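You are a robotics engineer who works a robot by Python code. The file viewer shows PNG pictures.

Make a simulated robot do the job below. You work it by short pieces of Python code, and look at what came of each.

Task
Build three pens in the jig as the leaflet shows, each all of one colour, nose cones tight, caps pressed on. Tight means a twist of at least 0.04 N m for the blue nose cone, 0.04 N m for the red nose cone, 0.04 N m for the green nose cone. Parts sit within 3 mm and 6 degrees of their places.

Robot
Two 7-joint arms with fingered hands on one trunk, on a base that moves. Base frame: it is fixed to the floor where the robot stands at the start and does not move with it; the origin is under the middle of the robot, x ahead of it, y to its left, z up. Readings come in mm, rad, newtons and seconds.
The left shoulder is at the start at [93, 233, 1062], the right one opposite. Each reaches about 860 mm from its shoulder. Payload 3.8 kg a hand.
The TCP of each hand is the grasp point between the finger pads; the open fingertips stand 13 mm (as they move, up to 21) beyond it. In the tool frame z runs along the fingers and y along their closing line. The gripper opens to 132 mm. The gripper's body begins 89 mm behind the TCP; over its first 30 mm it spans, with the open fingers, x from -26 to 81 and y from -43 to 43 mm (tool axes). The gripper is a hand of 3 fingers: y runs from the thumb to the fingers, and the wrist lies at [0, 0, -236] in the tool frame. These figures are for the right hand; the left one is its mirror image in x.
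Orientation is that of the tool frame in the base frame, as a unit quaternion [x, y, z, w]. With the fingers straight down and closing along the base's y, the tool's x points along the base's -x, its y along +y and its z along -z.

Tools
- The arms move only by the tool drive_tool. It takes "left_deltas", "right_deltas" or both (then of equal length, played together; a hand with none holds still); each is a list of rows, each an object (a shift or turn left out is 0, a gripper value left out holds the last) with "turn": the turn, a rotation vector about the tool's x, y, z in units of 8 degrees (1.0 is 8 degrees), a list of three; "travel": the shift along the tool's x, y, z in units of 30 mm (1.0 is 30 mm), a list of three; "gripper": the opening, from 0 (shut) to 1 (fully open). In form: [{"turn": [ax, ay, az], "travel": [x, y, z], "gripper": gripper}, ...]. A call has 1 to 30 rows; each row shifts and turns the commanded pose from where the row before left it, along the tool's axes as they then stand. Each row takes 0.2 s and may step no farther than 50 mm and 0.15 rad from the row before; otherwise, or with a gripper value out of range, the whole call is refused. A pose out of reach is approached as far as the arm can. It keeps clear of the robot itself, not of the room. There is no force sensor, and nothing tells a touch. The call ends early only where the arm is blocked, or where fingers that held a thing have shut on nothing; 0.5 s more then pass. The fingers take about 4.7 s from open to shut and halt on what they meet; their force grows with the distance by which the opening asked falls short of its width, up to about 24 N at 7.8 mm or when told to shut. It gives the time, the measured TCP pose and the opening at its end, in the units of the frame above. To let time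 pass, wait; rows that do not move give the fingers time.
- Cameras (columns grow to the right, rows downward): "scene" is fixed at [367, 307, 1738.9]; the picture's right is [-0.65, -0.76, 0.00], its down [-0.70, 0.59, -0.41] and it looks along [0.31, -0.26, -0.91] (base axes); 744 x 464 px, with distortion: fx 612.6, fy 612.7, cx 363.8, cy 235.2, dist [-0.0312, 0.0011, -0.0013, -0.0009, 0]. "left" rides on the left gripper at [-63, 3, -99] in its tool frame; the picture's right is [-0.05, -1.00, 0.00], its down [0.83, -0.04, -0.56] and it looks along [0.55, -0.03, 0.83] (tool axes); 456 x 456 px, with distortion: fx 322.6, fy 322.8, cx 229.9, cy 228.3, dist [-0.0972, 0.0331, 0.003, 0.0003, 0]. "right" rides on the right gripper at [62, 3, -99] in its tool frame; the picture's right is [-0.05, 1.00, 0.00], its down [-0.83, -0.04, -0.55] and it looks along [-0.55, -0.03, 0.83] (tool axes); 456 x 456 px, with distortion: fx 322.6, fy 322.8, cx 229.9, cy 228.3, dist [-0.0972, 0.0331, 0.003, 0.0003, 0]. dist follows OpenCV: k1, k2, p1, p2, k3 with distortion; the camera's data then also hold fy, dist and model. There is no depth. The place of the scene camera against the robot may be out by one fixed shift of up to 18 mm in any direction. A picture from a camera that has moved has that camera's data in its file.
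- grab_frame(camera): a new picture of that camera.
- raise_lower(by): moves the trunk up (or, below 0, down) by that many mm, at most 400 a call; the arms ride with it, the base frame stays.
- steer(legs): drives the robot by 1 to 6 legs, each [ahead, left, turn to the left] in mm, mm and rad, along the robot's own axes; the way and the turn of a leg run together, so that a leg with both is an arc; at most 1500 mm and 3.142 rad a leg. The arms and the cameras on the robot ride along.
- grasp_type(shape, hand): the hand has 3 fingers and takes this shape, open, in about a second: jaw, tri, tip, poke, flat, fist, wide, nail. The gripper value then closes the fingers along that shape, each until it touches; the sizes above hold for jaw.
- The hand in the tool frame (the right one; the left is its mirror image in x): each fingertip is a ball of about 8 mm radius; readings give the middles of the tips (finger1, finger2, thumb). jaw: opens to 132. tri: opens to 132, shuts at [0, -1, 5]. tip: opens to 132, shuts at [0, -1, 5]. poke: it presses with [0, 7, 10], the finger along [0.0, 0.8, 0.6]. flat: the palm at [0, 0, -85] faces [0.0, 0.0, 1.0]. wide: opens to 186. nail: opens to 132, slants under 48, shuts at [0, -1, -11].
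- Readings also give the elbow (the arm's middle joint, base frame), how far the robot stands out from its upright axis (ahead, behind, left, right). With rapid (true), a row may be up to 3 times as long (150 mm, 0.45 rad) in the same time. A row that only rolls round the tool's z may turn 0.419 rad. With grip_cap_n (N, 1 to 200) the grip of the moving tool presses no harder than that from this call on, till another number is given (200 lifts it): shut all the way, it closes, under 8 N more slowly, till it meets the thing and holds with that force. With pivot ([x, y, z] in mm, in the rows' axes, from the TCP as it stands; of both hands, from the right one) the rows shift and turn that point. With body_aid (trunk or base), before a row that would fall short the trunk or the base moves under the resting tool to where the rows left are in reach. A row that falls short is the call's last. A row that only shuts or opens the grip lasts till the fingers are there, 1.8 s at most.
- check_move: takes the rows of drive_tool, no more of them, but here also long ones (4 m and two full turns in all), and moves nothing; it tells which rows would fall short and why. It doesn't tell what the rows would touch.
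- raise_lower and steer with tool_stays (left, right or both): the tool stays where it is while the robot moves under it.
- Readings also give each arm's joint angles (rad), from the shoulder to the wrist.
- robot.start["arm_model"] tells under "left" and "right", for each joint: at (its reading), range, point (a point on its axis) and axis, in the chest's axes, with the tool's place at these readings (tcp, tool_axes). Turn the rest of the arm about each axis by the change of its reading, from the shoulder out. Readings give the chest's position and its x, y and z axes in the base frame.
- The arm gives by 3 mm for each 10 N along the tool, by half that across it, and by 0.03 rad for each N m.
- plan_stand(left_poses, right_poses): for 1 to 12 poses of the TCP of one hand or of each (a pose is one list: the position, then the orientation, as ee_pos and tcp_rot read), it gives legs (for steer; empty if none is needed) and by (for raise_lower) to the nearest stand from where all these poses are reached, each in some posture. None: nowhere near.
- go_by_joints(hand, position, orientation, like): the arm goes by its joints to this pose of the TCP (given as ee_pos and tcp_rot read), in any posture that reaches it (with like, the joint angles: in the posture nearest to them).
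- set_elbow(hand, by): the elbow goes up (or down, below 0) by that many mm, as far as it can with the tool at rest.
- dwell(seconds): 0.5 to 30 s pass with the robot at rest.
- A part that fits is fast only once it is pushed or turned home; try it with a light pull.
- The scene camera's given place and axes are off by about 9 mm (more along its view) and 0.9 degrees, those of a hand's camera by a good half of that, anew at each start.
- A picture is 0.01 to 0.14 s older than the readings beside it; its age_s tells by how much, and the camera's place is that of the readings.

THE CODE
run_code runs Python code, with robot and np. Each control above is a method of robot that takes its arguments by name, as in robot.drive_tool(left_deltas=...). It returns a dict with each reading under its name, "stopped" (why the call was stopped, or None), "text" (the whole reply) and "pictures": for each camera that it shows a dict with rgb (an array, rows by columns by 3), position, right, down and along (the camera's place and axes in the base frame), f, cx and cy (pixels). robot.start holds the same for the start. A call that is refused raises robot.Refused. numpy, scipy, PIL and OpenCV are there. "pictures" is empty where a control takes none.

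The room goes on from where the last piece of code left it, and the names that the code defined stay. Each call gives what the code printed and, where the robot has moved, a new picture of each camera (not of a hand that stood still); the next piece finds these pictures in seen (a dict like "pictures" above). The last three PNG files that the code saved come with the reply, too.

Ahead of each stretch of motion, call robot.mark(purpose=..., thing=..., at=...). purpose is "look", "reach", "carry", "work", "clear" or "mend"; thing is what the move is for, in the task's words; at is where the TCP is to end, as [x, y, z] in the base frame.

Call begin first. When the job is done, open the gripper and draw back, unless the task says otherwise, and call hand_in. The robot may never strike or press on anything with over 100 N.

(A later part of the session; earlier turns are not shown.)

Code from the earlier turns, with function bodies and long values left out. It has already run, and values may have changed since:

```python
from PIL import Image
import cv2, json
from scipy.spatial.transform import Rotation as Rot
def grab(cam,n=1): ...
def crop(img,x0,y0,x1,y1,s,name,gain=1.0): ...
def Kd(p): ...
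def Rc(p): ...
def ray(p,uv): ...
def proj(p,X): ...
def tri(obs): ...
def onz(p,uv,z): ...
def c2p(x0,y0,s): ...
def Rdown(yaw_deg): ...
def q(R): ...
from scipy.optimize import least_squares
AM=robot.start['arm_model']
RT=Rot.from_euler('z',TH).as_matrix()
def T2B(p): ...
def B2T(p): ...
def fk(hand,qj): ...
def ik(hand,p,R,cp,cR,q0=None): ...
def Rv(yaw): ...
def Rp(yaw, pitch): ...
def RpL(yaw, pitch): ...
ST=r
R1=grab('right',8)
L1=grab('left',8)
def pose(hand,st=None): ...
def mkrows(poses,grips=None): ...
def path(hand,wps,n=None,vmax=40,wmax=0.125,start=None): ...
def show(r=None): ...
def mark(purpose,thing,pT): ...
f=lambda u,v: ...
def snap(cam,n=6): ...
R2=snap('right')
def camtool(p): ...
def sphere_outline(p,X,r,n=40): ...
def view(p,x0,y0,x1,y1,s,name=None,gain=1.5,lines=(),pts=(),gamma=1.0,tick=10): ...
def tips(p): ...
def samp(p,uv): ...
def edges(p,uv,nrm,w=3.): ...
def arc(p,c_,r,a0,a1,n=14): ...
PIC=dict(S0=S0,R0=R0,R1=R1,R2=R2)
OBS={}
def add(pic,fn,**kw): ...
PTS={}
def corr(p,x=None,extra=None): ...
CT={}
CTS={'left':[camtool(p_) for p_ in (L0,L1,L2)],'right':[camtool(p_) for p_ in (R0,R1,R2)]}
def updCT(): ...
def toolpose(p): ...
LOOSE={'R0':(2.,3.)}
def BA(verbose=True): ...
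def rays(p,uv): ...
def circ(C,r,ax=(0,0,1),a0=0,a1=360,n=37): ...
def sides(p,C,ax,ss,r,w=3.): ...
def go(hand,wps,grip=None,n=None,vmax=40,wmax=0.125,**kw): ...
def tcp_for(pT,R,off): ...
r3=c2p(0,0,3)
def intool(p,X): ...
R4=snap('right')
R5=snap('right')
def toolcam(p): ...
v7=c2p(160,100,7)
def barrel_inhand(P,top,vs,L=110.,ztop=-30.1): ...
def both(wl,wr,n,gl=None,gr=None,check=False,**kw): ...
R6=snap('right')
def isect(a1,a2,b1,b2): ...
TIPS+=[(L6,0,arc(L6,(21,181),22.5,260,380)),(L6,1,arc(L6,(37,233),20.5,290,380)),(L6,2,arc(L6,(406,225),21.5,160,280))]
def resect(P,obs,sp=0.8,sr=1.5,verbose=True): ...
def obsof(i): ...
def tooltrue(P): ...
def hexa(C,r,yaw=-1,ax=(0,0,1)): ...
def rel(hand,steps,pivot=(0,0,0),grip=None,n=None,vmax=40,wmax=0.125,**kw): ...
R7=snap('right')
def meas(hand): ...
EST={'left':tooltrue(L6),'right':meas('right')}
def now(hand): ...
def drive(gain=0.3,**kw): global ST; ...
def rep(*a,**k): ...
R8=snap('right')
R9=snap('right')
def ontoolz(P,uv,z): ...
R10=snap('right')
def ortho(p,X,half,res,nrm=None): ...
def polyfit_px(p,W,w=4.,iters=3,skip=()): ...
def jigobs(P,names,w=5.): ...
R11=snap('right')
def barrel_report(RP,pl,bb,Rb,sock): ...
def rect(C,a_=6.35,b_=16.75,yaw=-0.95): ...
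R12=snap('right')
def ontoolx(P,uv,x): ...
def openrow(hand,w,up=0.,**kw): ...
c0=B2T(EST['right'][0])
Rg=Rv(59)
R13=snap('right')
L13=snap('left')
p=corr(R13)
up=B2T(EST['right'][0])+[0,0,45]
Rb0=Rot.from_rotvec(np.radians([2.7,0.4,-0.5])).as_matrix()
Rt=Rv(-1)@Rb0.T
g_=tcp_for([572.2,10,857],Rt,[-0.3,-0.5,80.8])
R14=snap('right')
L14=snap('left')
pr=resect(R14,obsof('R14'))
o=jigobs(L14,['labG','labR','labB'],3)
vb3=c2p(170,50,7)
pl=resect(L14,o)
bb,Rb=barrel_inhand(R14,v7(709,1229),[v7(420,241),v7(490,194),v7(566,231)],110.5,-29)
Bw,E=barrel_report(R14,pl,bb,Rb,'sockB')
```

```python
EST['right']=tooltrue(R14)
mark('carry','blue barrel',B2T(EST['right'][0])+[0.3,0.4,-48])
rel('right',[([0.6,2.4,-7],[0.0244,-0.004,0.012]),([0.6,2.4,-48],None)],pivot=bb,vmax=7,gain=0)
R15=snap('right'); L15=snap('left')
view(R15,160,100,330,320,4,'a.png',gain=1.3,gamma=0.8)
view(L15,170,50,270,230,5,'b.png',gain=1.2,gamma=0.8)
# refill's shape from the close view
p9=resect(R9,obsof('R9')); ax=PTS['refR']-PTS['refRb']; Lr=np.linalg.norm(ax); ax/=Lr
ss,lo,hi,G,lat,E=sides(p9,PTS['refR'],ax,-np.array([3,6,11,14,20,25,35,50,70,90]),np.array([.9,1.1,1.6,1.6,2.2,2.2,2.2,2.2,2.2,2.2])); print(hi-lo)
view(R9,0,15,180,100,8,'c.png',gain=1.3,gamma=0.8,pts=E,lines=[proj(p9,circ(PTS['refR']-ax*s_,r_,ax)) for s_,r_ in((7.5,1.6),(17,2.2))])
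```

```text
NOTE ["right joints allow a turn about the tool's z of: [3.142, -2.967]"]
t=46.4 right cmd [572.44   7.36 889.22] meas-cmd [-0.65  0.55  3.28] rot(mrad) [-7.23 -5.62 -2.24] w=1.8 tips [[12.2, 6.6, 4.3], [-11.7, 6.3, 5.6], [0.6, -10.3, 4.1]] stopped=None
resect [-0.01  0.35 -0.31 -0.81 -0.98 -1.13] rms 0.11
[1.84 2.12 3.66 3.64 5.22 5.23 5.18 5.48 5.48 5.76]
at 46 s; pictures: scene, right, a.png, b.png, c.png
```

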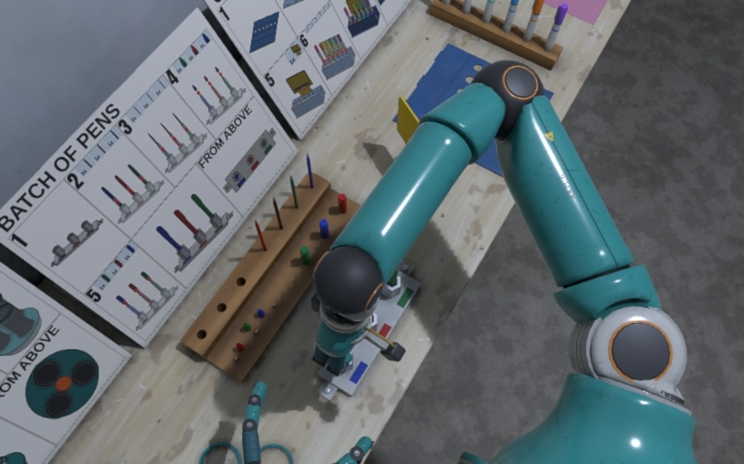

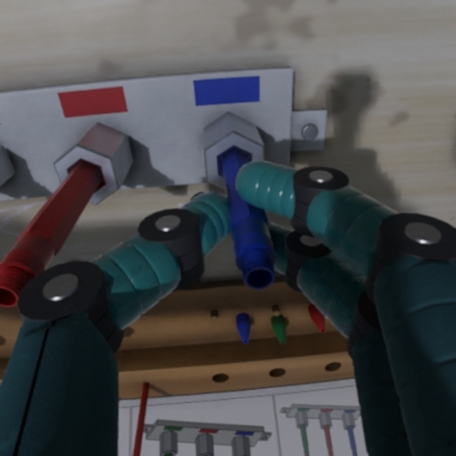

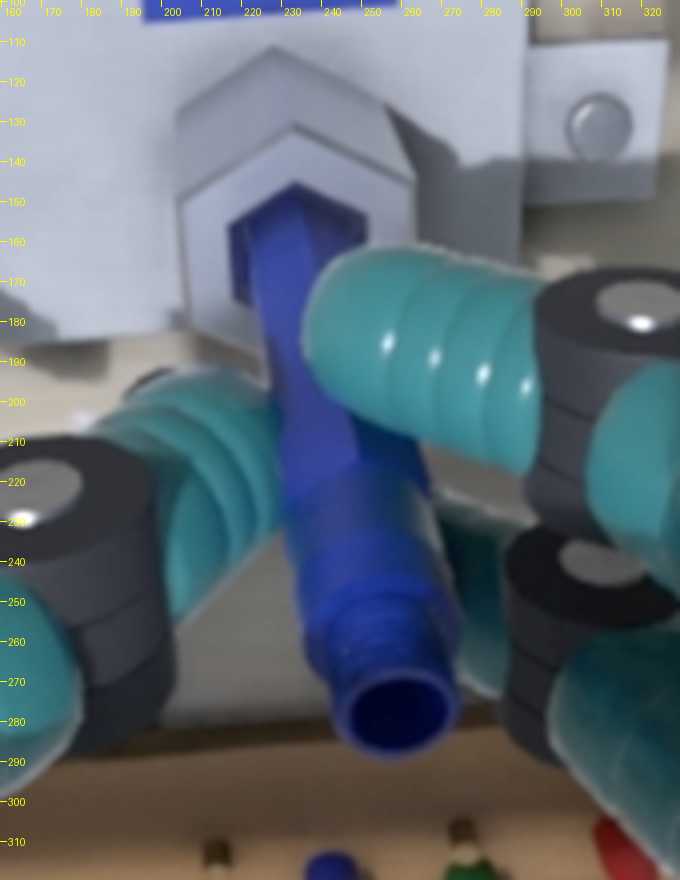

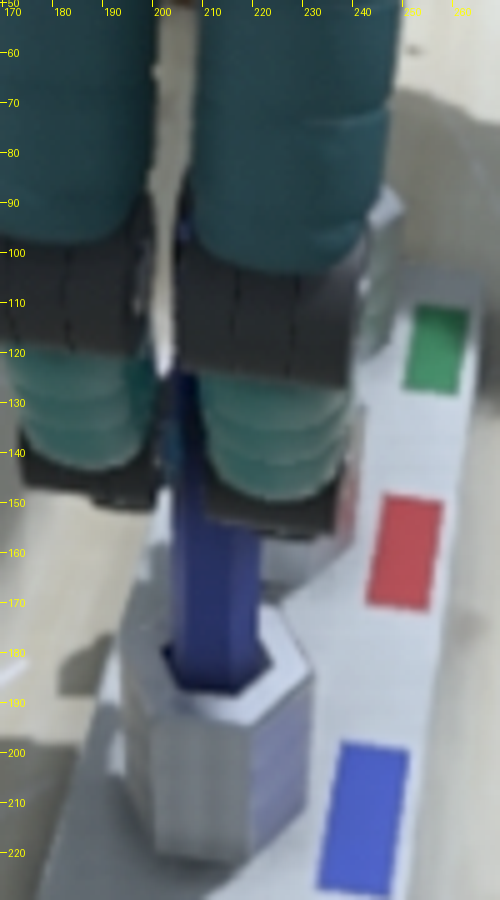

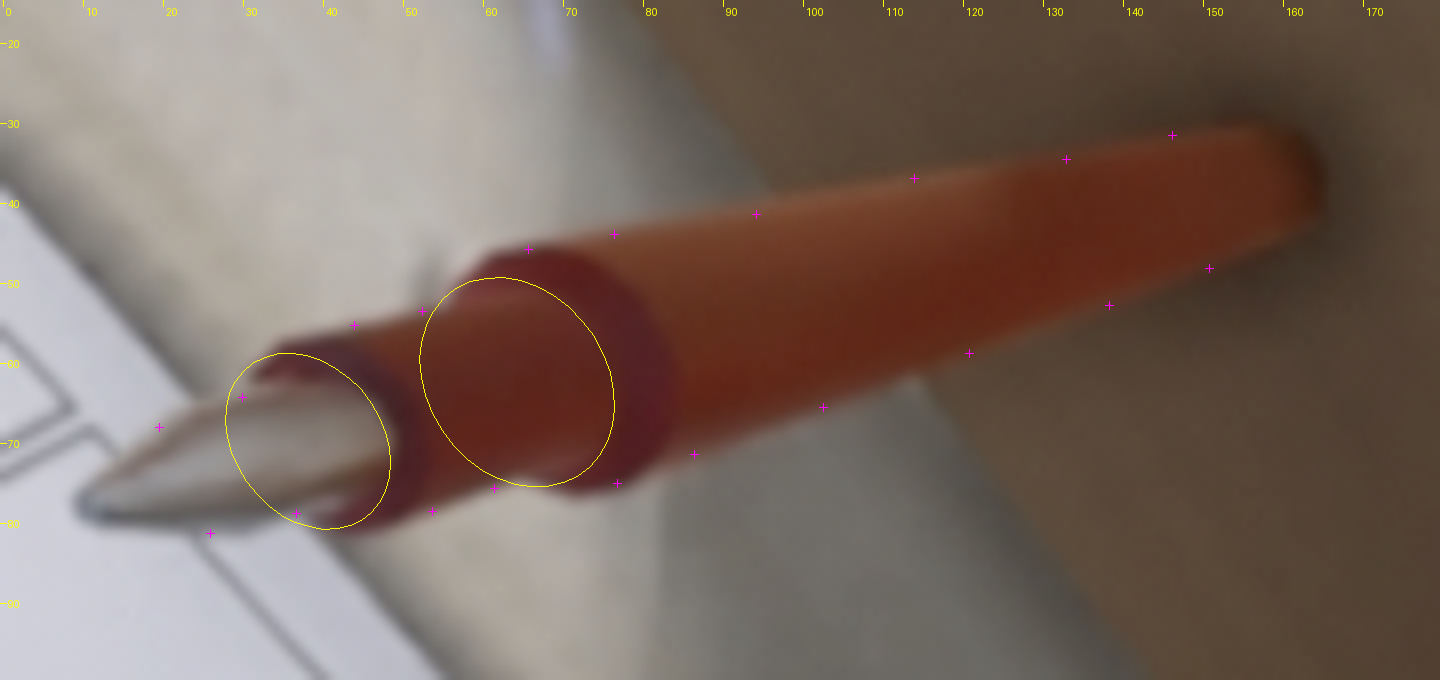

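```python
cp=np.array(ST['chest position']); cR=np.array(ST['chest axes']).T
def ik2(hand,p,R,ez,q0):
    m=AM[hand]; pc=cR.T@(T2B(p)-cp); Rc_=cR.T@R
    def f_(x):
        a_,b_,pts=fk(hand,x); return np.r_[a_-pc,200*Rot.from_matrix(b_@Rc_.T).as_rotvec(),0.3*((cR@pts[3]+cp)[2]-ez),0.05*(x-q0)]
    s=least_squares(f_,q0); a_,b_,pts=fk(hand,s.x); return s.x,np.linalg.norm(s.fun[:6]),[B2T(cR@pts[i]+cp) for i in (1,3,5)]
def segd(P,A,B):
    t=np.clip((P-A)@(B-A)/((B-A)@(B-A)),0,1); return np.linalg.norm(P-A-t*(B-A))
l1=corr(L1); vl=c2p(0,0,3.4)
for z in (815,825): 
    base=onz(l1,vl(708,155),z); o,v=ray(l1,vl(674,203)); s_=((base-o)[:2]@v[:2])/(v[:2]@v[:2]); print('spindle',B2T(base),B2T(o+s_*v))
print('hub',B2T(tri([(l1,vl(1281,140)),(corr(R1),c2p(280,70,3.4)(343,391))])[0]))
SP=np.array([578,380,945.])
for pit in (15,):
  for ez in (1040,1100):
    q0=np.array(ST['left_joint angles']); print('pitch',pit,'elbow z',ez)
    for nm,(p_,y) in dict(mid=([660,40,970],-78),refR=([773,-78,905],-70),sRu=([570,-60,1030],-75),sR=([570,-60,945],-75),refG=([772,-168,905],-82),sGu=([570,-130,1030],-85),sG=([570,-130,945],-85),refB=([771,-213,905],-45),refB2=([771,-213,905],-30),sBu=([572,10,1030],-75),sB=([572,10,945],-75)).items():
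        x,e,(sh,el,wr)=ik2('left',p_,RpL(y,pit),ez,q0); q0=x; print(' ',nm,x,round(e,1),'el',el,'wr',wr,'spindle',round(min(segd(SP,sh,el),segd(SP,el,wr))))
```

```text
spindle [589.18 380.72 815.  ] [588.56 379.96 943.3 ]
spindle [589.82 380.16 825.  ] [589.22 379.42 949.77]
hub [606.09 224.94 850.27]
pitch 15 elbow z 1040
  mid [ 1.73  1.13 -1.18  2.13 -1.76  0.24 -1.44] 0.0 el [ 530.99  550.88 1040.  ] wr [ 612.46  263.27 1031.1 ] spindle 90
  refR [ 1.95  0.68 -1.52  1.56 -3.    0.09 -0.15] 0.0 el [ 592.91  407.77 1040.  ] wr [694.94 136.52 966.13] spindle 90
  sRu [ 1.87  0.78 -1.07  2.3  -2.47  0.74 -0.58] 0.0 el [ 584.09  445.93 1040.  ] wr [ 510.91  160.5  1091.12] spindle 105
  sR [ 1.9   0.8  -1.42  2.29 -2.97  0.62 -0.2 ] 0.0 el [ 583.28  448.7  1040.  ] wr [ 510.94  160.5  1006.14] spindle 87
  refG [ 2.03  0.38 -1.58  1.1  -3.09 -0.28 -0.03] 0.0 el [ 594.17  308.36 1040.  ] wr [740.25  58.06 966.14] spindle 118
  sGu [ 1.93  0.61 -1.11  2.03 -2.23  0.55 -0.89] 0.0 el [ 595.54  388.54 1040.  ] wr [ 550.08   97.41 1091.11] spindle 96
  sG [ 1.95  0.63 -1.41  2.02 -2.77  0.37 -0.41] 0.0 el [ 595.27  391.1  1040.  ] wr [ 550.11   97.41 1006.13] spindle 94
  refB [ 2.09  0.16 -1.56  1.27 -2.99  0.74  0.09] 0.0 el [ 575.26  236.22 1040.  ] wr [609.6  -51.55 966.16] spindle 167
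  refB2 [ 2.13  0.01 -1.57  1.17 -2.92  1.04  0.15] 0.0 el [ 553.06  190.29 1040.  ] wr [573.32 -98.81 966.16] spindle 203
  sBu [ 1.76  1.03 -0.98  2.43 -2.33  0.64 -0.69] 0.0 el [ 550.08  522.8  1040.  ] wr [ 512.9   230.49 1091.11] spindle 126
  sB [ 1.8   1.05 -1.36  2.42 -2.93  0.5  -0.28] 0.0 el [ 548.45  525.51 1040.  ] wr [ 512.93  230.5  1006.13] spindle 91
pitch 15 elbow z 1100
  mid [ 2.    1.17 -1.52  2.14 -2.47  0.04 -0.64] 0.0 el [ 533.58  543.39 1100.  ] wr [ 612.52  263.28 1031.11] spindle 112
  refR [ 2.17  0.65 -1.84  1.56 -4.22  0.23  1.29] 0.0 el [ 594.16  384.28 1100.  ] wr [694.93 136.48 966.24] spindle 141
  sRu [ 2.07  0.86 -1.28  2.3  -2.63  0.63 -0.3 ] 0.0 el [ 580.38  451.25 1100.  ] wr [ 510.93  160.5  1091.13] spindle 154
  sR [ 2.11  0.81 -1.64  2.29 -3.21  0.61  0.17] 0.0 el [ 585.22  434.58 1100.  ] wr [ 510.95  160.5  1006.16] spindle 130
  refG [ 2.26  0.32 -2.02  1.09 -2.05 -0.43 -0.7 ] 0.0 el [ 586.54  276.92 1100.  ] wr [740.21  58.06 966.11] spindle 180
  sGu [ 2.12  0.68 -1.32  2.03 -2.41  0.39 -0.57] 0.0 el [ 593.17  393.22 1100.  ] wr [ 550.1    97.41 1091.12] spindle 152
  sG [ 2.15  0.64 -1.63  2.02 -3.26  0.34  0.22] 0.0 el [ 594.73  377.85 1100.  ] wr [ 550.14   97.4  1006.17] spindle 148
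  refB [ 2.31  0.12 -1.87  1.27 -2.97  0.7   0.47] 0.0 el [ 563.14  211.84 1100.  ] wr [609.61 -51.55 966.19] spindle 216
  refB2 [ 2.36 -0.03 -1.88  1.16 -2.72  0.96  0.44] 0.0 el [ 535.99  166.03 1100.  ] wr [573.33 -98.81 966.19] spindle 246
  sBu [ 1.99  1.11 -1.24  2.44 -2.53  0.51 -0.4 ] 0.0 el [ 544.28  527.78 1100.  ] wr [ 512.92  230.49 1091.12] spindle 158
  sB [ 2.05  1.06 -1.65  2.42 -3.29  0.49  0.16] 0.0 el [ 554.13  511.46 1100.  ] wr [ 512.95  230.49 1006.16] spindle 116
at 46 s; pictures: none, as the robot has not moved
```

```python
SP=np.array([589,380,948.])
def leftarm():
    cp=np.array(ST['chest position']); cR=np.array(ST['chest axes']).T; _,_,pts=fk('left',ST['left_joint angles']); sh,el,wr=[B2T(cR@pts[i]+cp) for i in (1,3,5)]
    print('left q',ST['left_joint angles'],'elbow',B2T(ST['left_elbow']),'wrist',wr,'axis-to-spindle',round(min(segd(SP,sh,el),segd(SP,el,wr))))
c0=B2T(EST['right'][0])
mark('clear','blue barrel',[485,-185,965])
openrow('right',20,2.5)
c0=B2T(EST['right'][0])
rr=mkrows(path('right',[(c0+[0,0,45],None),(c0+[-20,-20,68],Rv(5)),([485,-185,965],Rv(42))],vmax=30,start=now('right')))
EST['left']=tooltrue(L14)
lr=mkrows(path('left',[([735,10,975],RpL(-70,26))],n=13,start=now('left')))
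lr=[{'gripper':18/132}]+[{'travel':[0,0,0]}]*6+lr; rr=rr+[{'travel':[0,0,0]}]*(len(lr)-len(rr))
t=robot.check_move(left_deltas=lr,right_deltas=rr)['text']; print(len(lr),len(rr),t)
if t.startswith('every'):
    mark('reach','red refill',[735,10,975])
    drive(left_deltas=lr,right_deltas=rr); leftarm()
    R16=snap('right'); L16=snap('left')
    view(R16,0,0,456,456,3,'a.png',gain=1.3,gamma=0.8,pts=proj(corr(R16),np.array(list(PTS.values()))),tick=20)
    view(L16,0,0,456,456,3,'b.png',gain=1.2,gamma=0.8,pts=proj(corr(L16),np.array(list(PTS.values()))),tick=20)
```

```text
NOTE ["right joints allow a turn about the tool's z of: [3.142, -2.967]"]
t=47.6 right cmd [572.44   7.36 891.72] meas-cmd [-0.55  0.24  1.03] rot(mrad) [-8.81 -4.65 -2.19] w=21.9 tips [[12.0, 19.1, 5.3], [-12.0, 19.2, 5.0], [0.1, -19.3, 4.2]] stopped=None
20 20 every row is in reach
left fingertips at the last pose, as now bent (base frame): [[761.0, 270.0, 984.0], [754.0, 279.0, 962.0], [639.0, 184.0, 974.0]]
right fingertips at the last pose, as now bent (base frame): [[496.0, -29.0, 959.0], [508.0, -8.0, 960.0], [534.0, -38.0, 961.0]]
NOTE ["left joints allow a turn about the tool's z of: [2.967, -5.236]", "right joints allow a turn about the tool's z of: [4.189, -1.571]"]
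t=52.2 left cmd [735.  10. 975.] meas-cmd [ 0.15 -1.24 -0.09] rot(mrad) [-6.48  2.22 -7.82] w=17.5 tips [[-11.5, 17.3, 5.6], [11.3, 17.1, 5.3], [-0.1, -18.3, 3.7]] stopped=None
t=52.2 right cmd [ 485. -185.  965.] meas-cmd [ 0.65 -0.25 -0.16] rot(mrad) [ 2.15 -6.88 -0.62] w=22.2 tips [[12.3, 17.3, 5.3], [-12.0, 19.2, 5.0], [0.1, -19.3, 4.2]] stopped=None
left q [1.744, 0.88, -0.963, 1.861, -1.791, 0.677, -1.412] elbow [ 564.74  486.13 1015.9 ] wrist [ 663.63  210.06 1078.57] axis-to-spindle 89
at 52 s; pictures: scene, right, left, a.png, b.png
```

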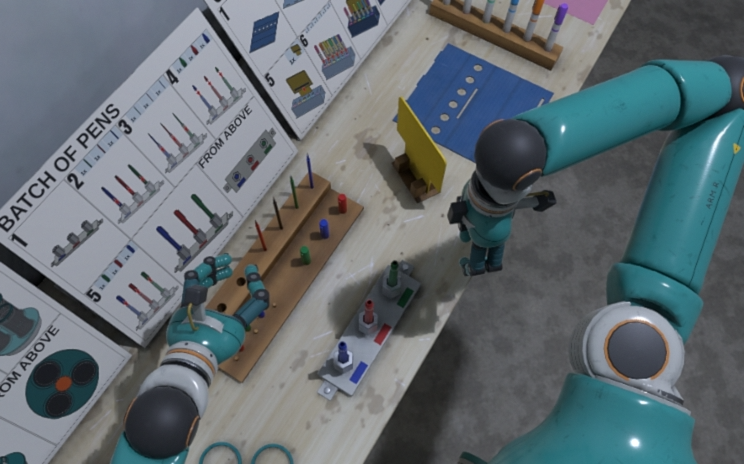

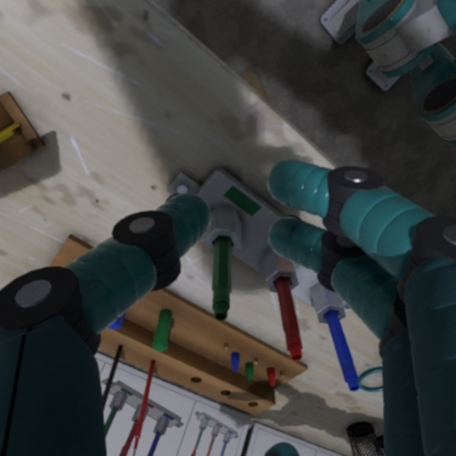

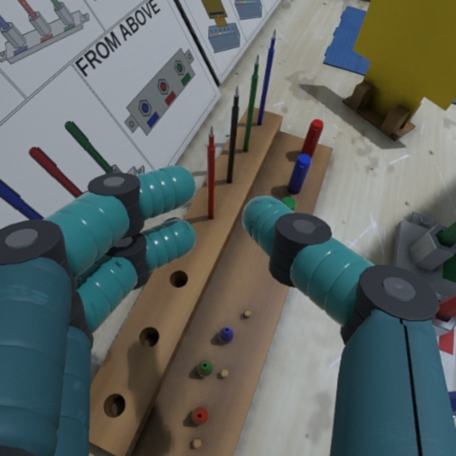

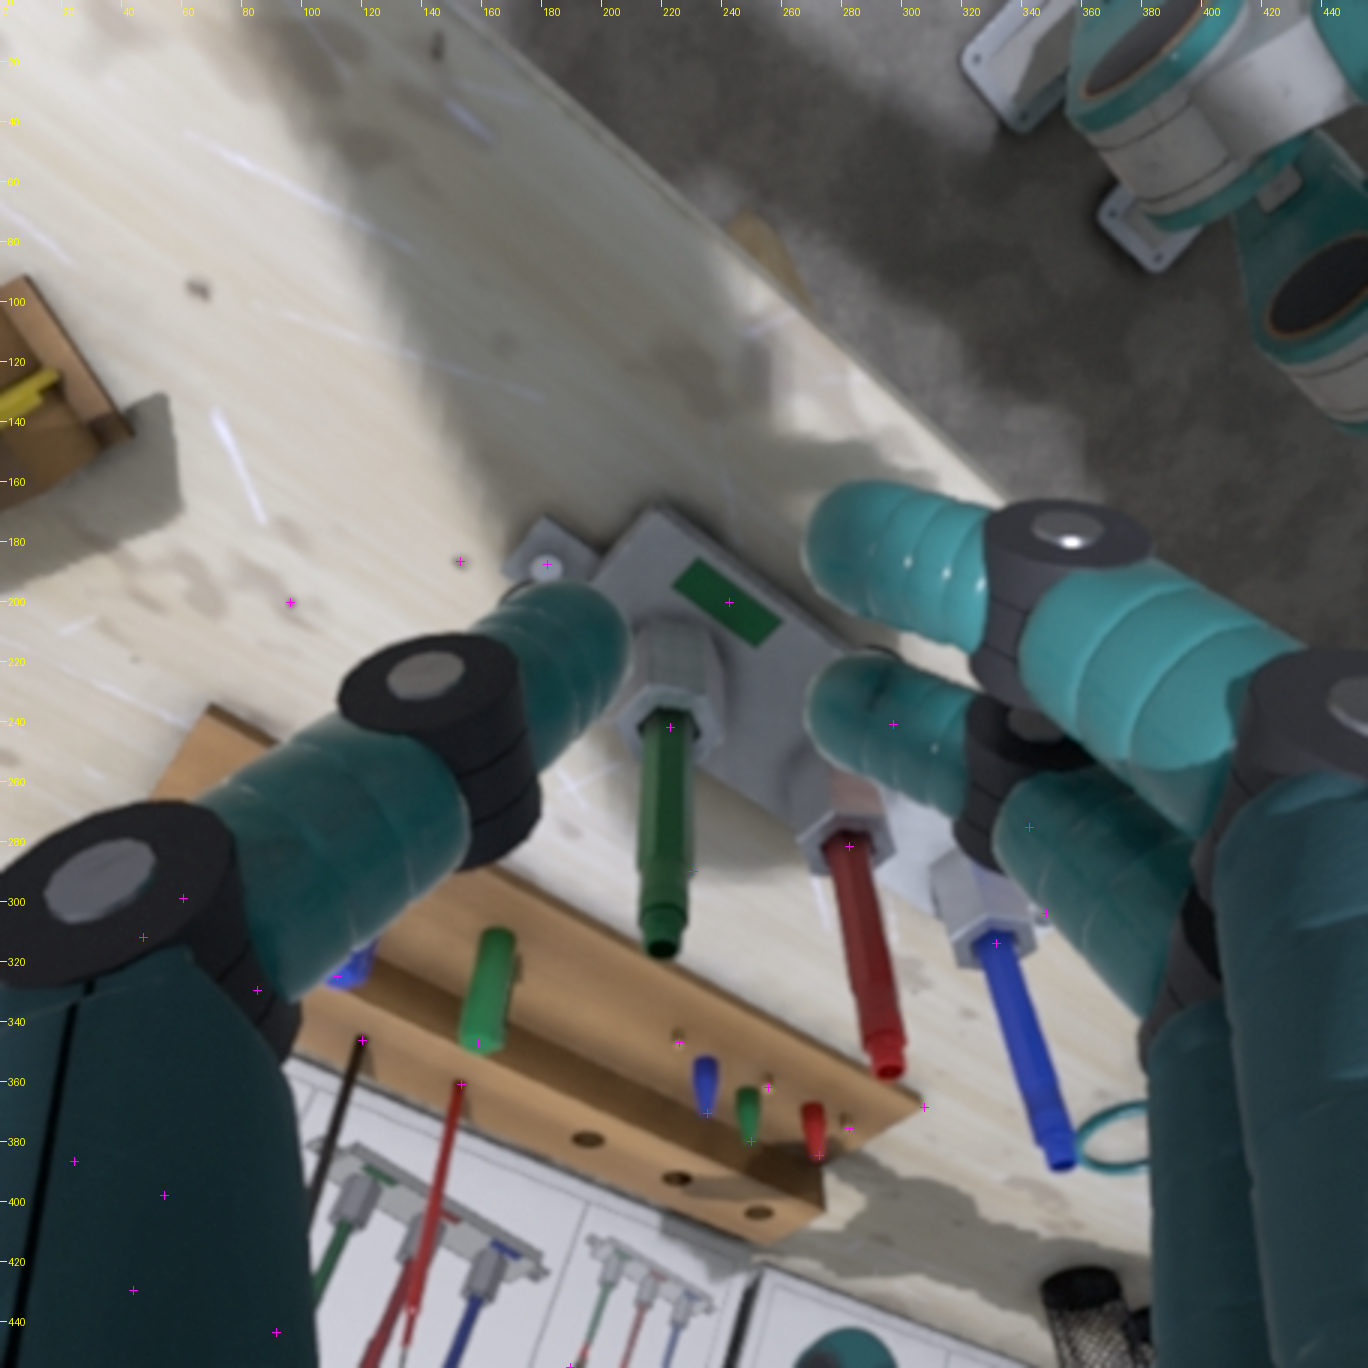

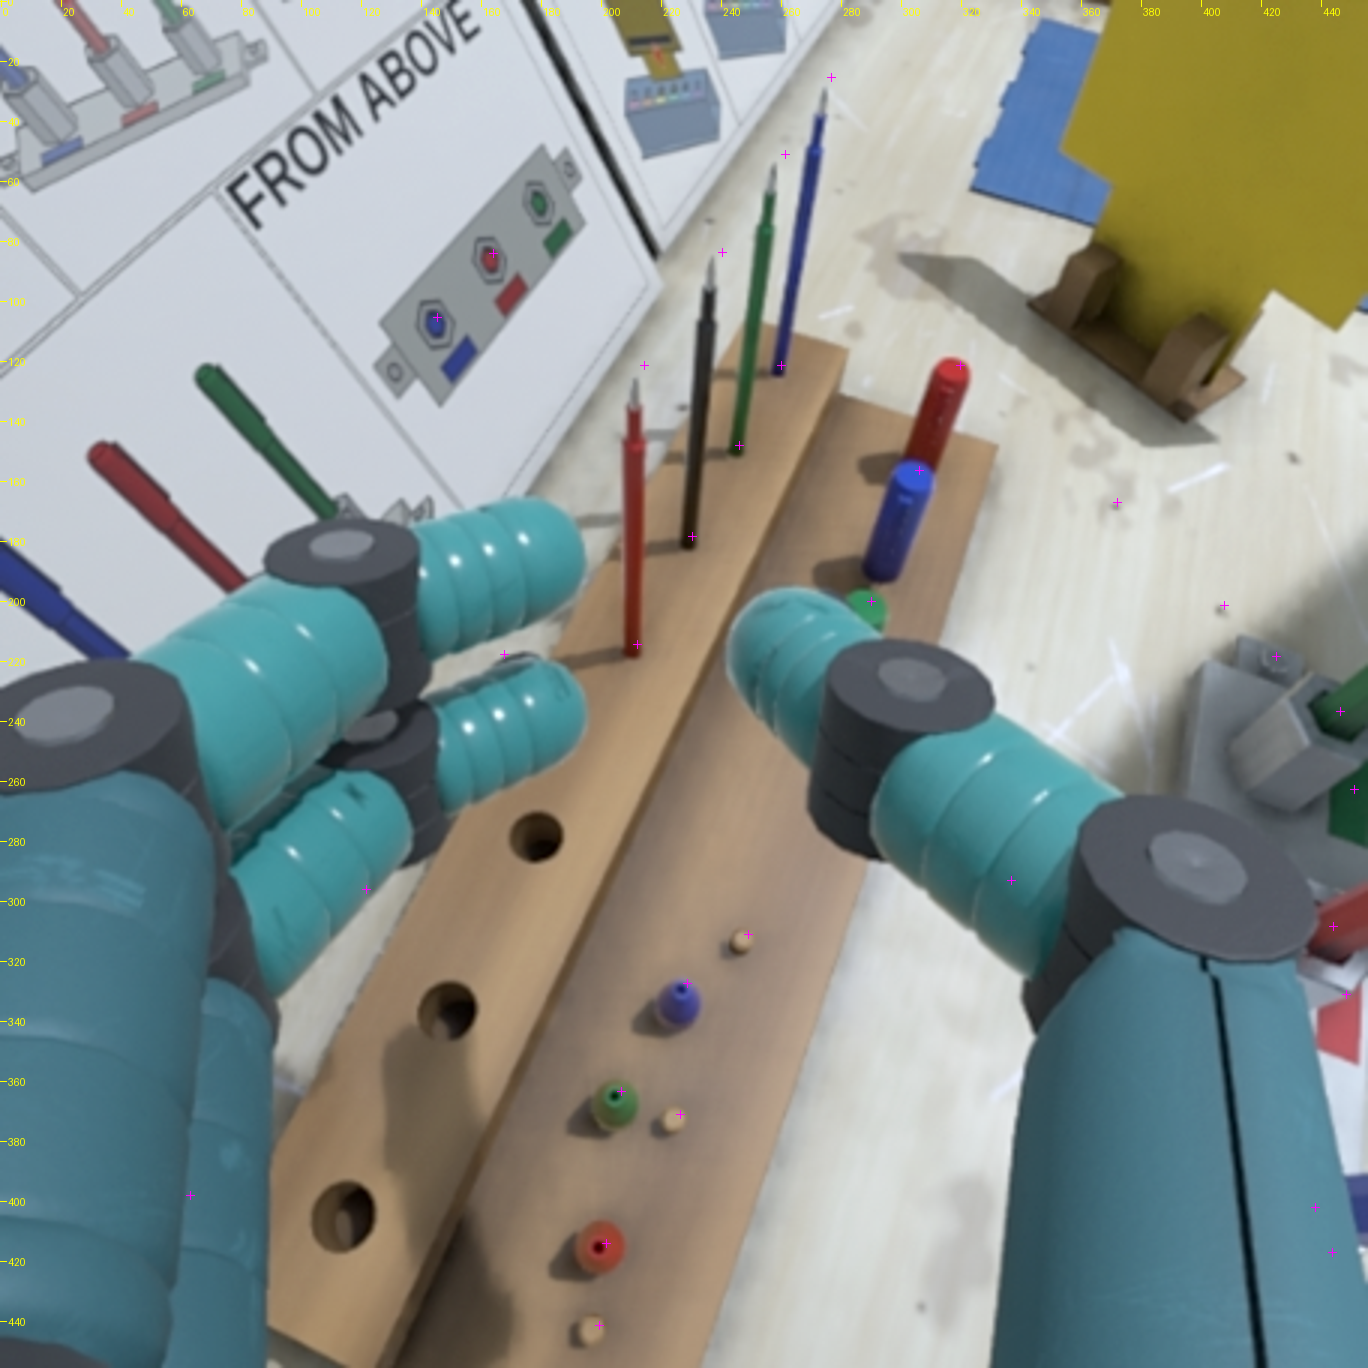

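```python
PIC['L16']=L16; LOOSE['L16']=(0.8,1.5); PIC['R16']=R16; LOOSE['R16']=(0.8,1.5)
add('L16',r3,refB=(825,88),refG=(774,163),refK=(712,257),refR=(636,379),refBb=(778,371),refGb=(736,451),refKb=(689,543),refRb=(632,650),capR=(952,373),capB=(915,478),capG=(866,609),spot3=(1117,504),spot=(1221,609),
    peg1=(741,941),peg2=(673,1120),peg3=(591,1331),coneB=(681,989),coneG=(615,1096),coneR=(598,1247),faR=(490,260),faB=(435,324))
add('R16',r3,spot=(461,563),spot3=(290,603),screwR=(547,568),labG=isect((697,558),(755,648),(783,621),(670,585)),capG=(481,1041),refKb=(361,1040),refRb=(459,1084))
CTS['left'].append(camtool(L16)); updCT()
TIPS+=[(L16,0,arc(L16,(172.5,188),22.5,260,400)),(L16,1,arc(L16,(175,238.5),20,310,410)),(L16,2,arc(L16,(263.5,217.5),21.3,150,260))]
BA(False)
for k in ('refR','refRb','refG','refGb','refB','refBb','refK','coneB','coneG','coneR','peg1','peg2','peg3','capR','capB','capG','sockG','sockR','sockB'): print(k,B2T(PTS[k]))
print(toolcam(L16)['position'],toolcam(R16)['position'])
pl=resect(L16,obsof('L16')); pr=resect(R16,obsof('R16'))
for k in 'RGB':
    ax=PTS['ref'+k]-PTS['ref'+k+'b']; ss,lo,hi,G,lat,E=sides(pl,PTS['ref'+k],ax,-np.arange(22,100,10),2.6,2.); print(k,hi-lo,(hi+lo)/2)
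view(R16,200,285,375,400,8,'a.png',gain=1.3,gamma=0.8,lines=[proj(pr,circ(np.r_[PTS[k][:2],921.5],4.25)) for k in ('sockG','sockR','sockB')])
view(L16,130,100,320,280,7,'b.png',gain=1.2,gamma=0.8,lines=[sphere_outline(toolcam(L16),np.array(X),8) for X in ST['left_fingertips']])
```

```text
scene [-1.37  5.84  2.99 17.32 16.71 16.48] +- [2.37 2.32 1.37 2.49 2.55 1.64]
left [ 4.64 -0.82 -1.91 -4.53 -0.65  0.95] +- [0.36 0.34 0.42 2.24 2.16 1.72]
right [-3.84 -0.65  4.42 -8.22  1.89  2.71] +- [0.24 0.24 0.39 1.49 1.58 1.55]
S0 rms 0.20 [-0.    0.   -0.   -0.01 -0.01 -0.02] [('refG', [-0.1, -0.9])]
R0 rms 0.21 [-0.47 -0.1   1.16  0.41  1.6   1.7 ] []
R1 rms 0.24 [-0.3   0.37 -0.02 -0.74  1.53  0.46] []
R2 rms 0.19 [-0.5  -0.66 -0.21  0.78 -0.45  0.81] []
R3 rms 0.19 [ 0.13  0.66 -0.15  0.01 -0.59 -0.51] []
R6 rms 0.20 [ 1.43  0.18  0.06  0.73 -1.69 -1.37] []
L6 rms 0.26 [ 0.23 -0.53  0.43 -0.67  0.96 -0.46] []
R9 rms 0.14 [ 0.05  0.71 -0.55 -1.17 -1.05 -1.46] []
R11 rms 0.09 [ 0.6   0.05 -0.07  0.26 -0.45  0.37] []
R12 rms 0.04 [ 0.22 -1.1  -0.49 -0.73 -0.13  0.03] []
R13 rms 0.12 [-0.17  1.22 -0.23  0.91  1.52 -0.78] []
R14 rms 0.08 [-0.37  0.5  -0.48  0.58  0.4   0.05] []
L16 rms 0.28 [-0.42 -1.28  1.1   0.03 -0.51  0.39] [('spot3', [-0.5, 0.8])]
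R16 rms 0.36 [-0.45 -0.33  0.69  0.28  0.34  0.99] [('capG', [-1.0, 0.4])]
tip r 8.05 dt [[-1.1, -0.0, -0.2], [0.9, -0.1, 0.5], [0.1, 0.2, 0.1], [-0.4, 0.2, -0.3], [0.3, 0.1, 0.1], [0.2, 0.2, 0.3], [-1.1, -0.1, -0.2], [0.2, -0.6, 0.2], [-0.4, 0.0, -0.2], [0.9, -0.1, -0.2], [-1.1, 0.2, 0.2], [-0.2, -0.3, -0.1], [0.3, -0.4, -0.1], [0.1, -0.2, -0.1], [-0.5, 1.0, 0.3]]
refR [772.86 -78.21 937.9 ]
refRb [773.78 -77.77 831.2 ]
refG [ 771.34 -167.85  937.79]
refGb [ 772.15 -167.99  830.88]
refB [ 770.73 -213.    937.54]
refBb [ 771.28 -213.14  830.94]
refK [ 772.13 -123.18  937.51]
coneB [724.03  10.89 832.74]
coneG [729.6   40.2  832.23]
coneR [720.42  71.22 832.25]
peg1 [713.72 -12.07 814.22]
peg2 [714.71  37.97 814.71]
peg3 [715.54  87.97 815.18]
capR [ 709.88 -211.66  854.53]
capB [ 710.93 -156.77  855.8 ]
capG [ 711.98 -101.93  855.5 ]
sockG [ 569.87 -129.57  843.7 ]
sockR [570.75 -59.65 844.32]
sockB [572.04  10.45 844.26]
[ -64.93   -1.46 -100.62] [ 60.43  -0.44 -94.49]
resect [-0.44 -1.3   1.12  0.13 -0.56  0.46] rms 0.28
resect [-0.43 -0.39  0.77  0.27  0.51  1.22] rms 0.36
R [5.2  4.99 4.91 4.74 4.57 4.47 4.7  4.68] [ 0.2   0.25  0.07 -0.08 -0.08  0.04  0.    0.  ]
G [5.12 5.03 4.85 5.02 4.64 3.95 4.61 4.59] [ 0.21 -0.    0.18  0.36  0.19  0.05 -0.    0.2 ]
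B [4.93 4.83 4.91 4.81 4.7  4.68 4.88 4.55] [ 0.14 -0.    0.14  0.1   0.05  0.15  0.16  0.11]
at 52 s; pictures: a.png, b.png
```

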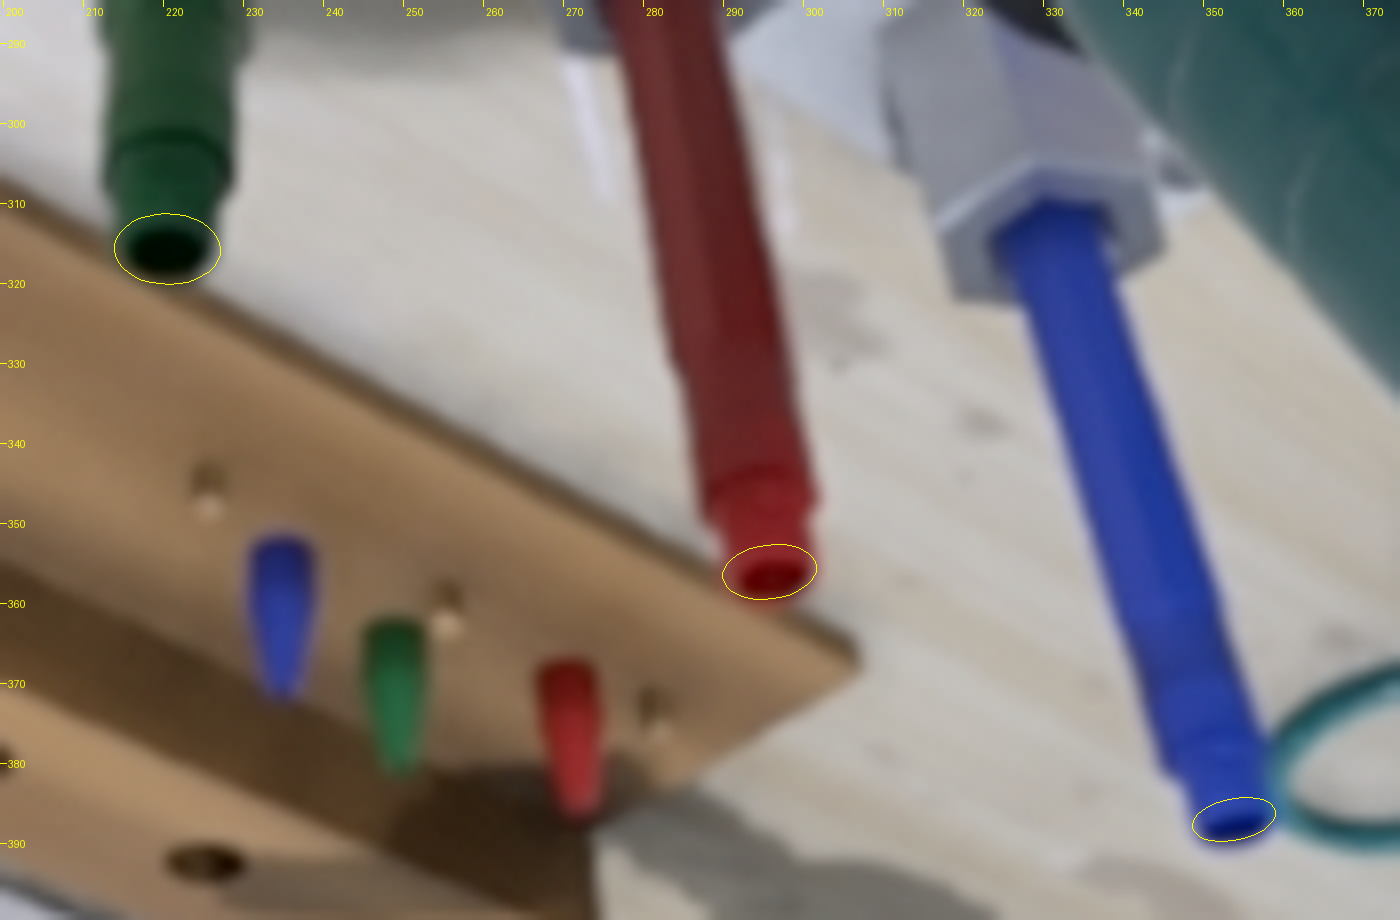

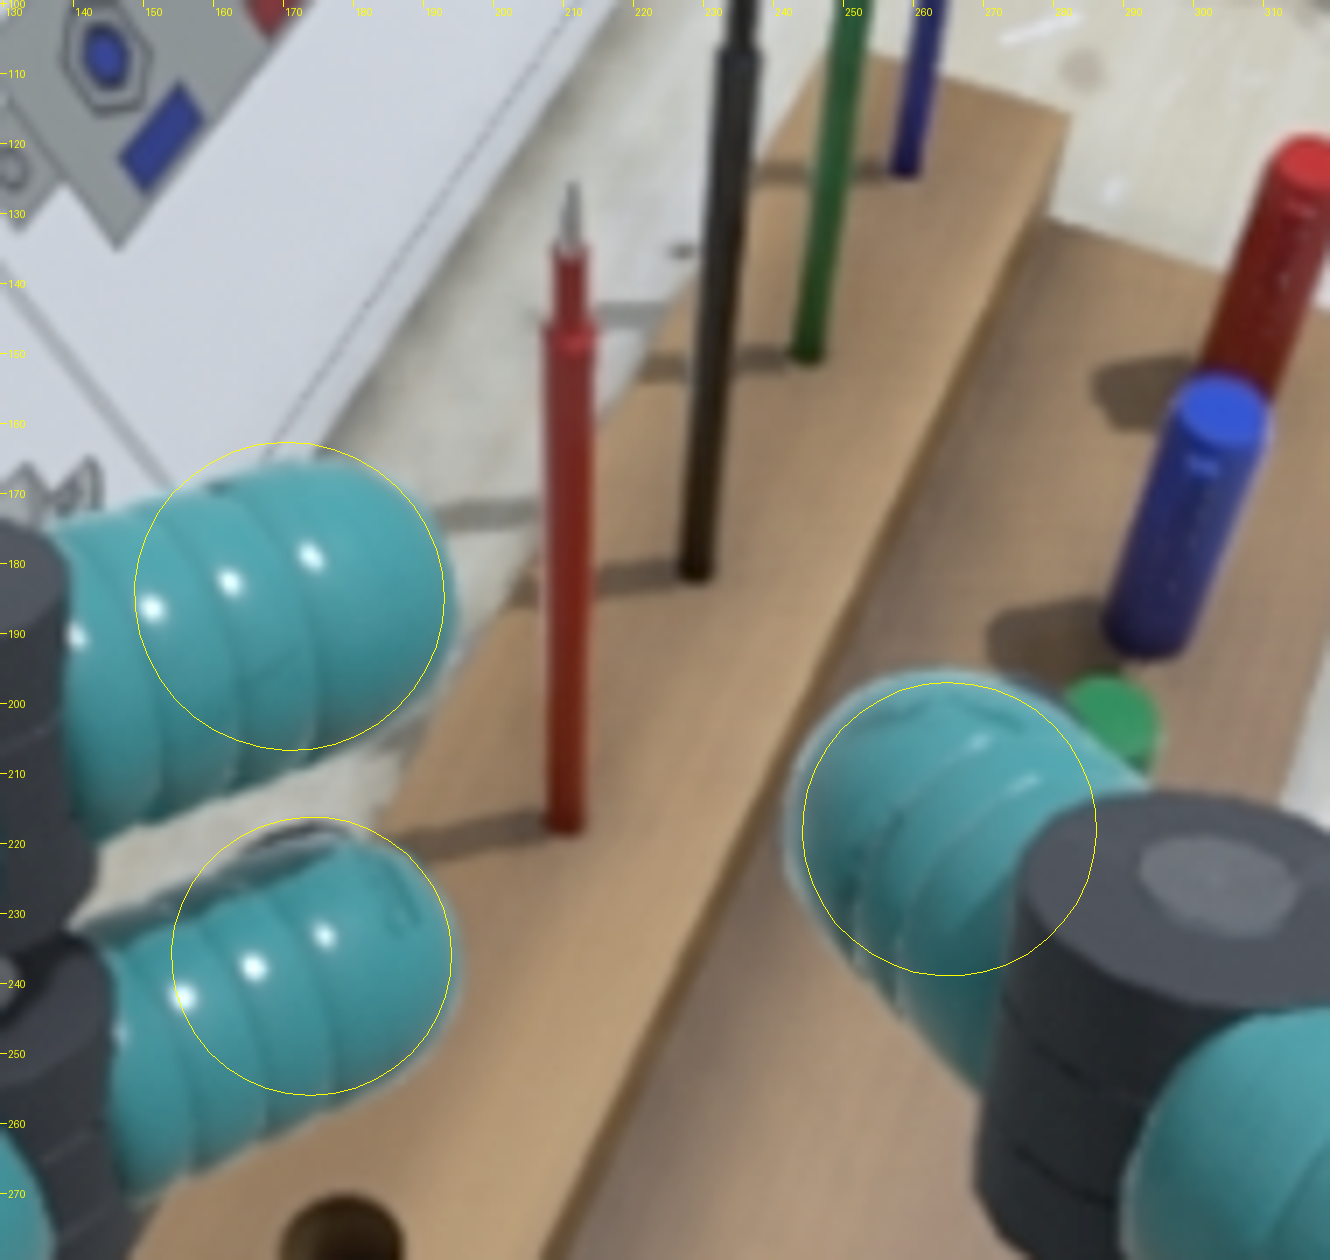

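```python
EST['left']=tooltrue(L16)
Rl=RpL(-70,16); gR=tcp_for([773.1,-78.1,904],Rl,[0,-0.5,4.3]); print(gR)
mark('reach','red refill',gR)
ST=robot.set_elbow(hand='left',by=65); print(ST['stopped']); leftarm(); print(B2T(meas('left')[0]-EST['left'][0]))
pre=gR+np.array([-9,25,16])
rows=mkrows(path('left',[(pre,RpL(-70,18)),(gR,Rl)],vmax=18,start=now('left'))); t=robot.check_move(left_deltas=rows)['text']; print(t)
if t.startswith('every'):
    go('left',[(pre,RpL(-70,18))],vmax=18); leftarm()
    L17=snap('left')
    view(L17,0,0,456,456,3,'b.png',gain=1.2,gamma=0.8,pts=proj(corr(L17),np.array(list(PTS.values()))),tick=20)
```

```text
[772.16 -74.04 905.19]
None
left q [1.967, 0.976, -1.269, 1.871, -1.717, 0.456, -1.328] elbow [ 565.42  493.48 1077.5 ] wrist [ 663.1   210.16 1078.41] axis-to-spindle 130
[-0.58  0.69 -0.23]
every row is in reach
left fingertips at the last pose, as now bent (base frame): [[775.0, 170.0, 915.0], [771.0, 176.0, 892.0], [745.0, 152.0, 904.0]]
NOTE ["left joints allow a turn about the tool's z of: [2.793, -5.411]"]
t=55.1 left cmd [763.16 -49.04 921.19] meas-cmd [-0.63  0.24 -0.11] rot(mrad) [ 3.05  7.02 -0.52] w=17.5 tips [[-11.5, 17.3, 5.6], [11.3, 17.1, 5.3], [-0.1, -18.3, 3.7]] stopped=None
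left q [1.817, 0.759, -1.276, 1.676, -2.0, 0.283, -1.246] elbow [ 582.05  442.87 1015.3 ] wrist [686.1  161.77 995.21] axis-to-spindle 64
at 55 s; pictures: scene, left, b.png
```

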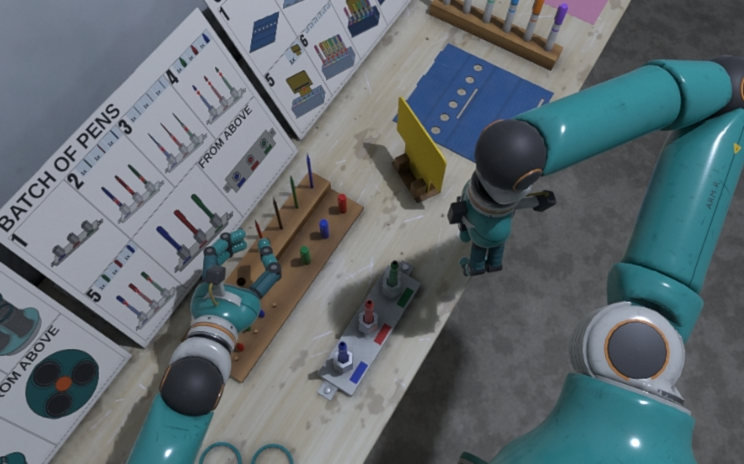

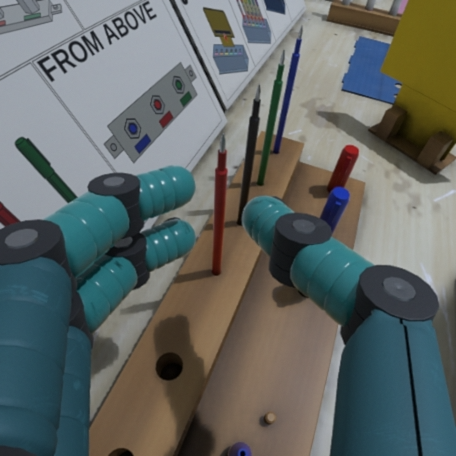

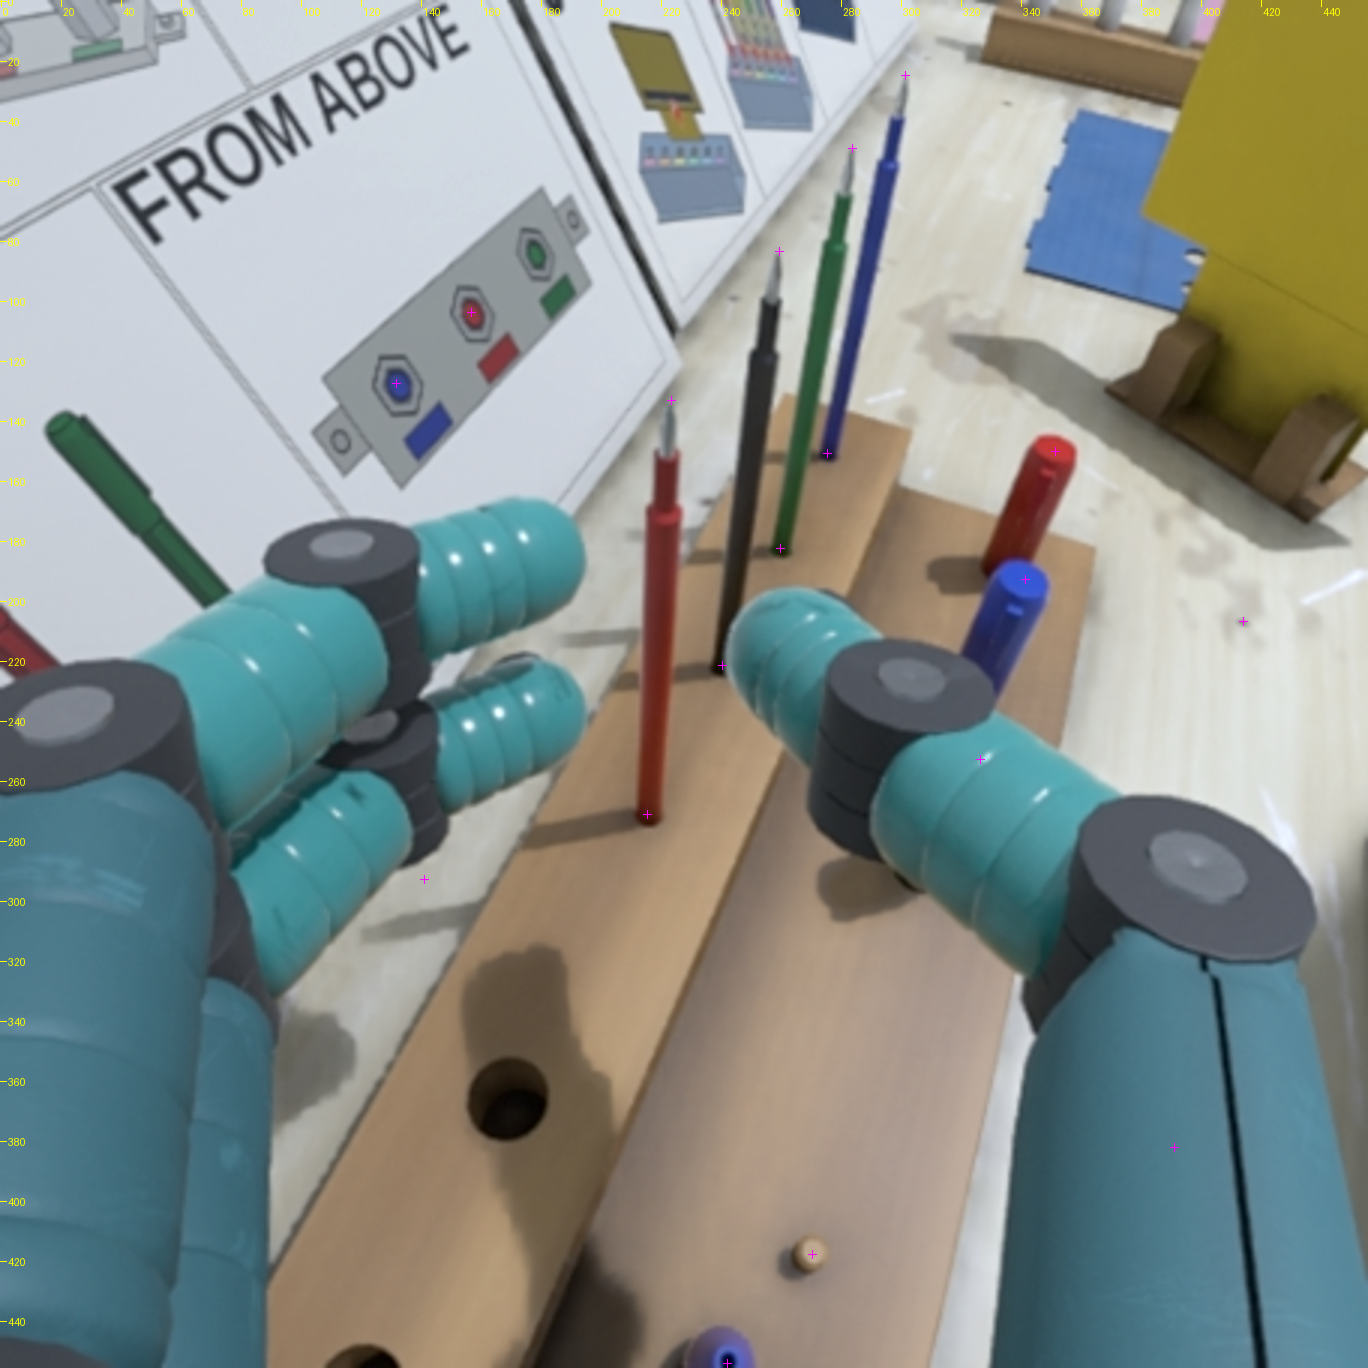

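```python
PIC['L17']=L17; LOOSE['L17']=(0.8,1.5)
add('L17',r3,refB=(906,77),refG=(852,149),refK=(779,252),refR=(671,401),refBb=(828,455),refGb=(782,551),refRb=(649,815),capR=(1054,452),capB=(1024,581),spot3=(1243,623),peg1=(810,1254),faR=(473,315),faB=(398,385))
pl=resect(L17,obsof('L17'))
LP=np.array([PTS[k] for k in('faR','faB','icG','icR','icB','grid')]); c_=LP.mean(0); nn=np.linalg.svd(LP-c_)[2][2]
eu=np.cross(nn,[0,0,1]); eu/=np.linalg.norm(eu); eu*=-np.sign(eu@RT[:,1]); ev=np.cross(nn,eu); ev*=-np.sign(ev[2])
def leaf(p,u0,u1,v0,v1,res,name,gain=1.4):
    U,V_=np.meshgrid(np.arange(u0,u1,res),np.arange(v0,v1,res)); W=PTS['faB']+U.reshape(-1,1)*eu+V_.reshape(-1,1)*ev
    uv=proj(p,W).reshape(*U.shape,2).astype(np.float32); im=cv2.remap(p['rgb'],uv[...,0],uv[...,1],cv2.INTER_CUBIC)
    Image.fromarray(np.clip(255*(im/255.)**.7*gain,0,255).astype(np.uint8)).save(name)
leaf(pl,-130,120,-65,35,0.17,'a.png',1.1)
leaf(resect(R6,obsof('R6')),-130,120,-65,35,0.17,'b.png',1.3)
leaf(resect(R2,obsof('R2')),-285,-130,-80,45,0.13,'c.png',1.3)
```

```text
resect [-0.47  0.21  0.18 -1.11 -1.06  1.5 ] rms 0.29
resect [ 1.41  0.19  0.03  0.75 -1.81 -1.41] rms 0.2
resect [-0.51 -0.7  -0.22  0.92 -0.51  0.91] rms 0.19
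at 55 s; pictures: a.png, b.png, c.png
```

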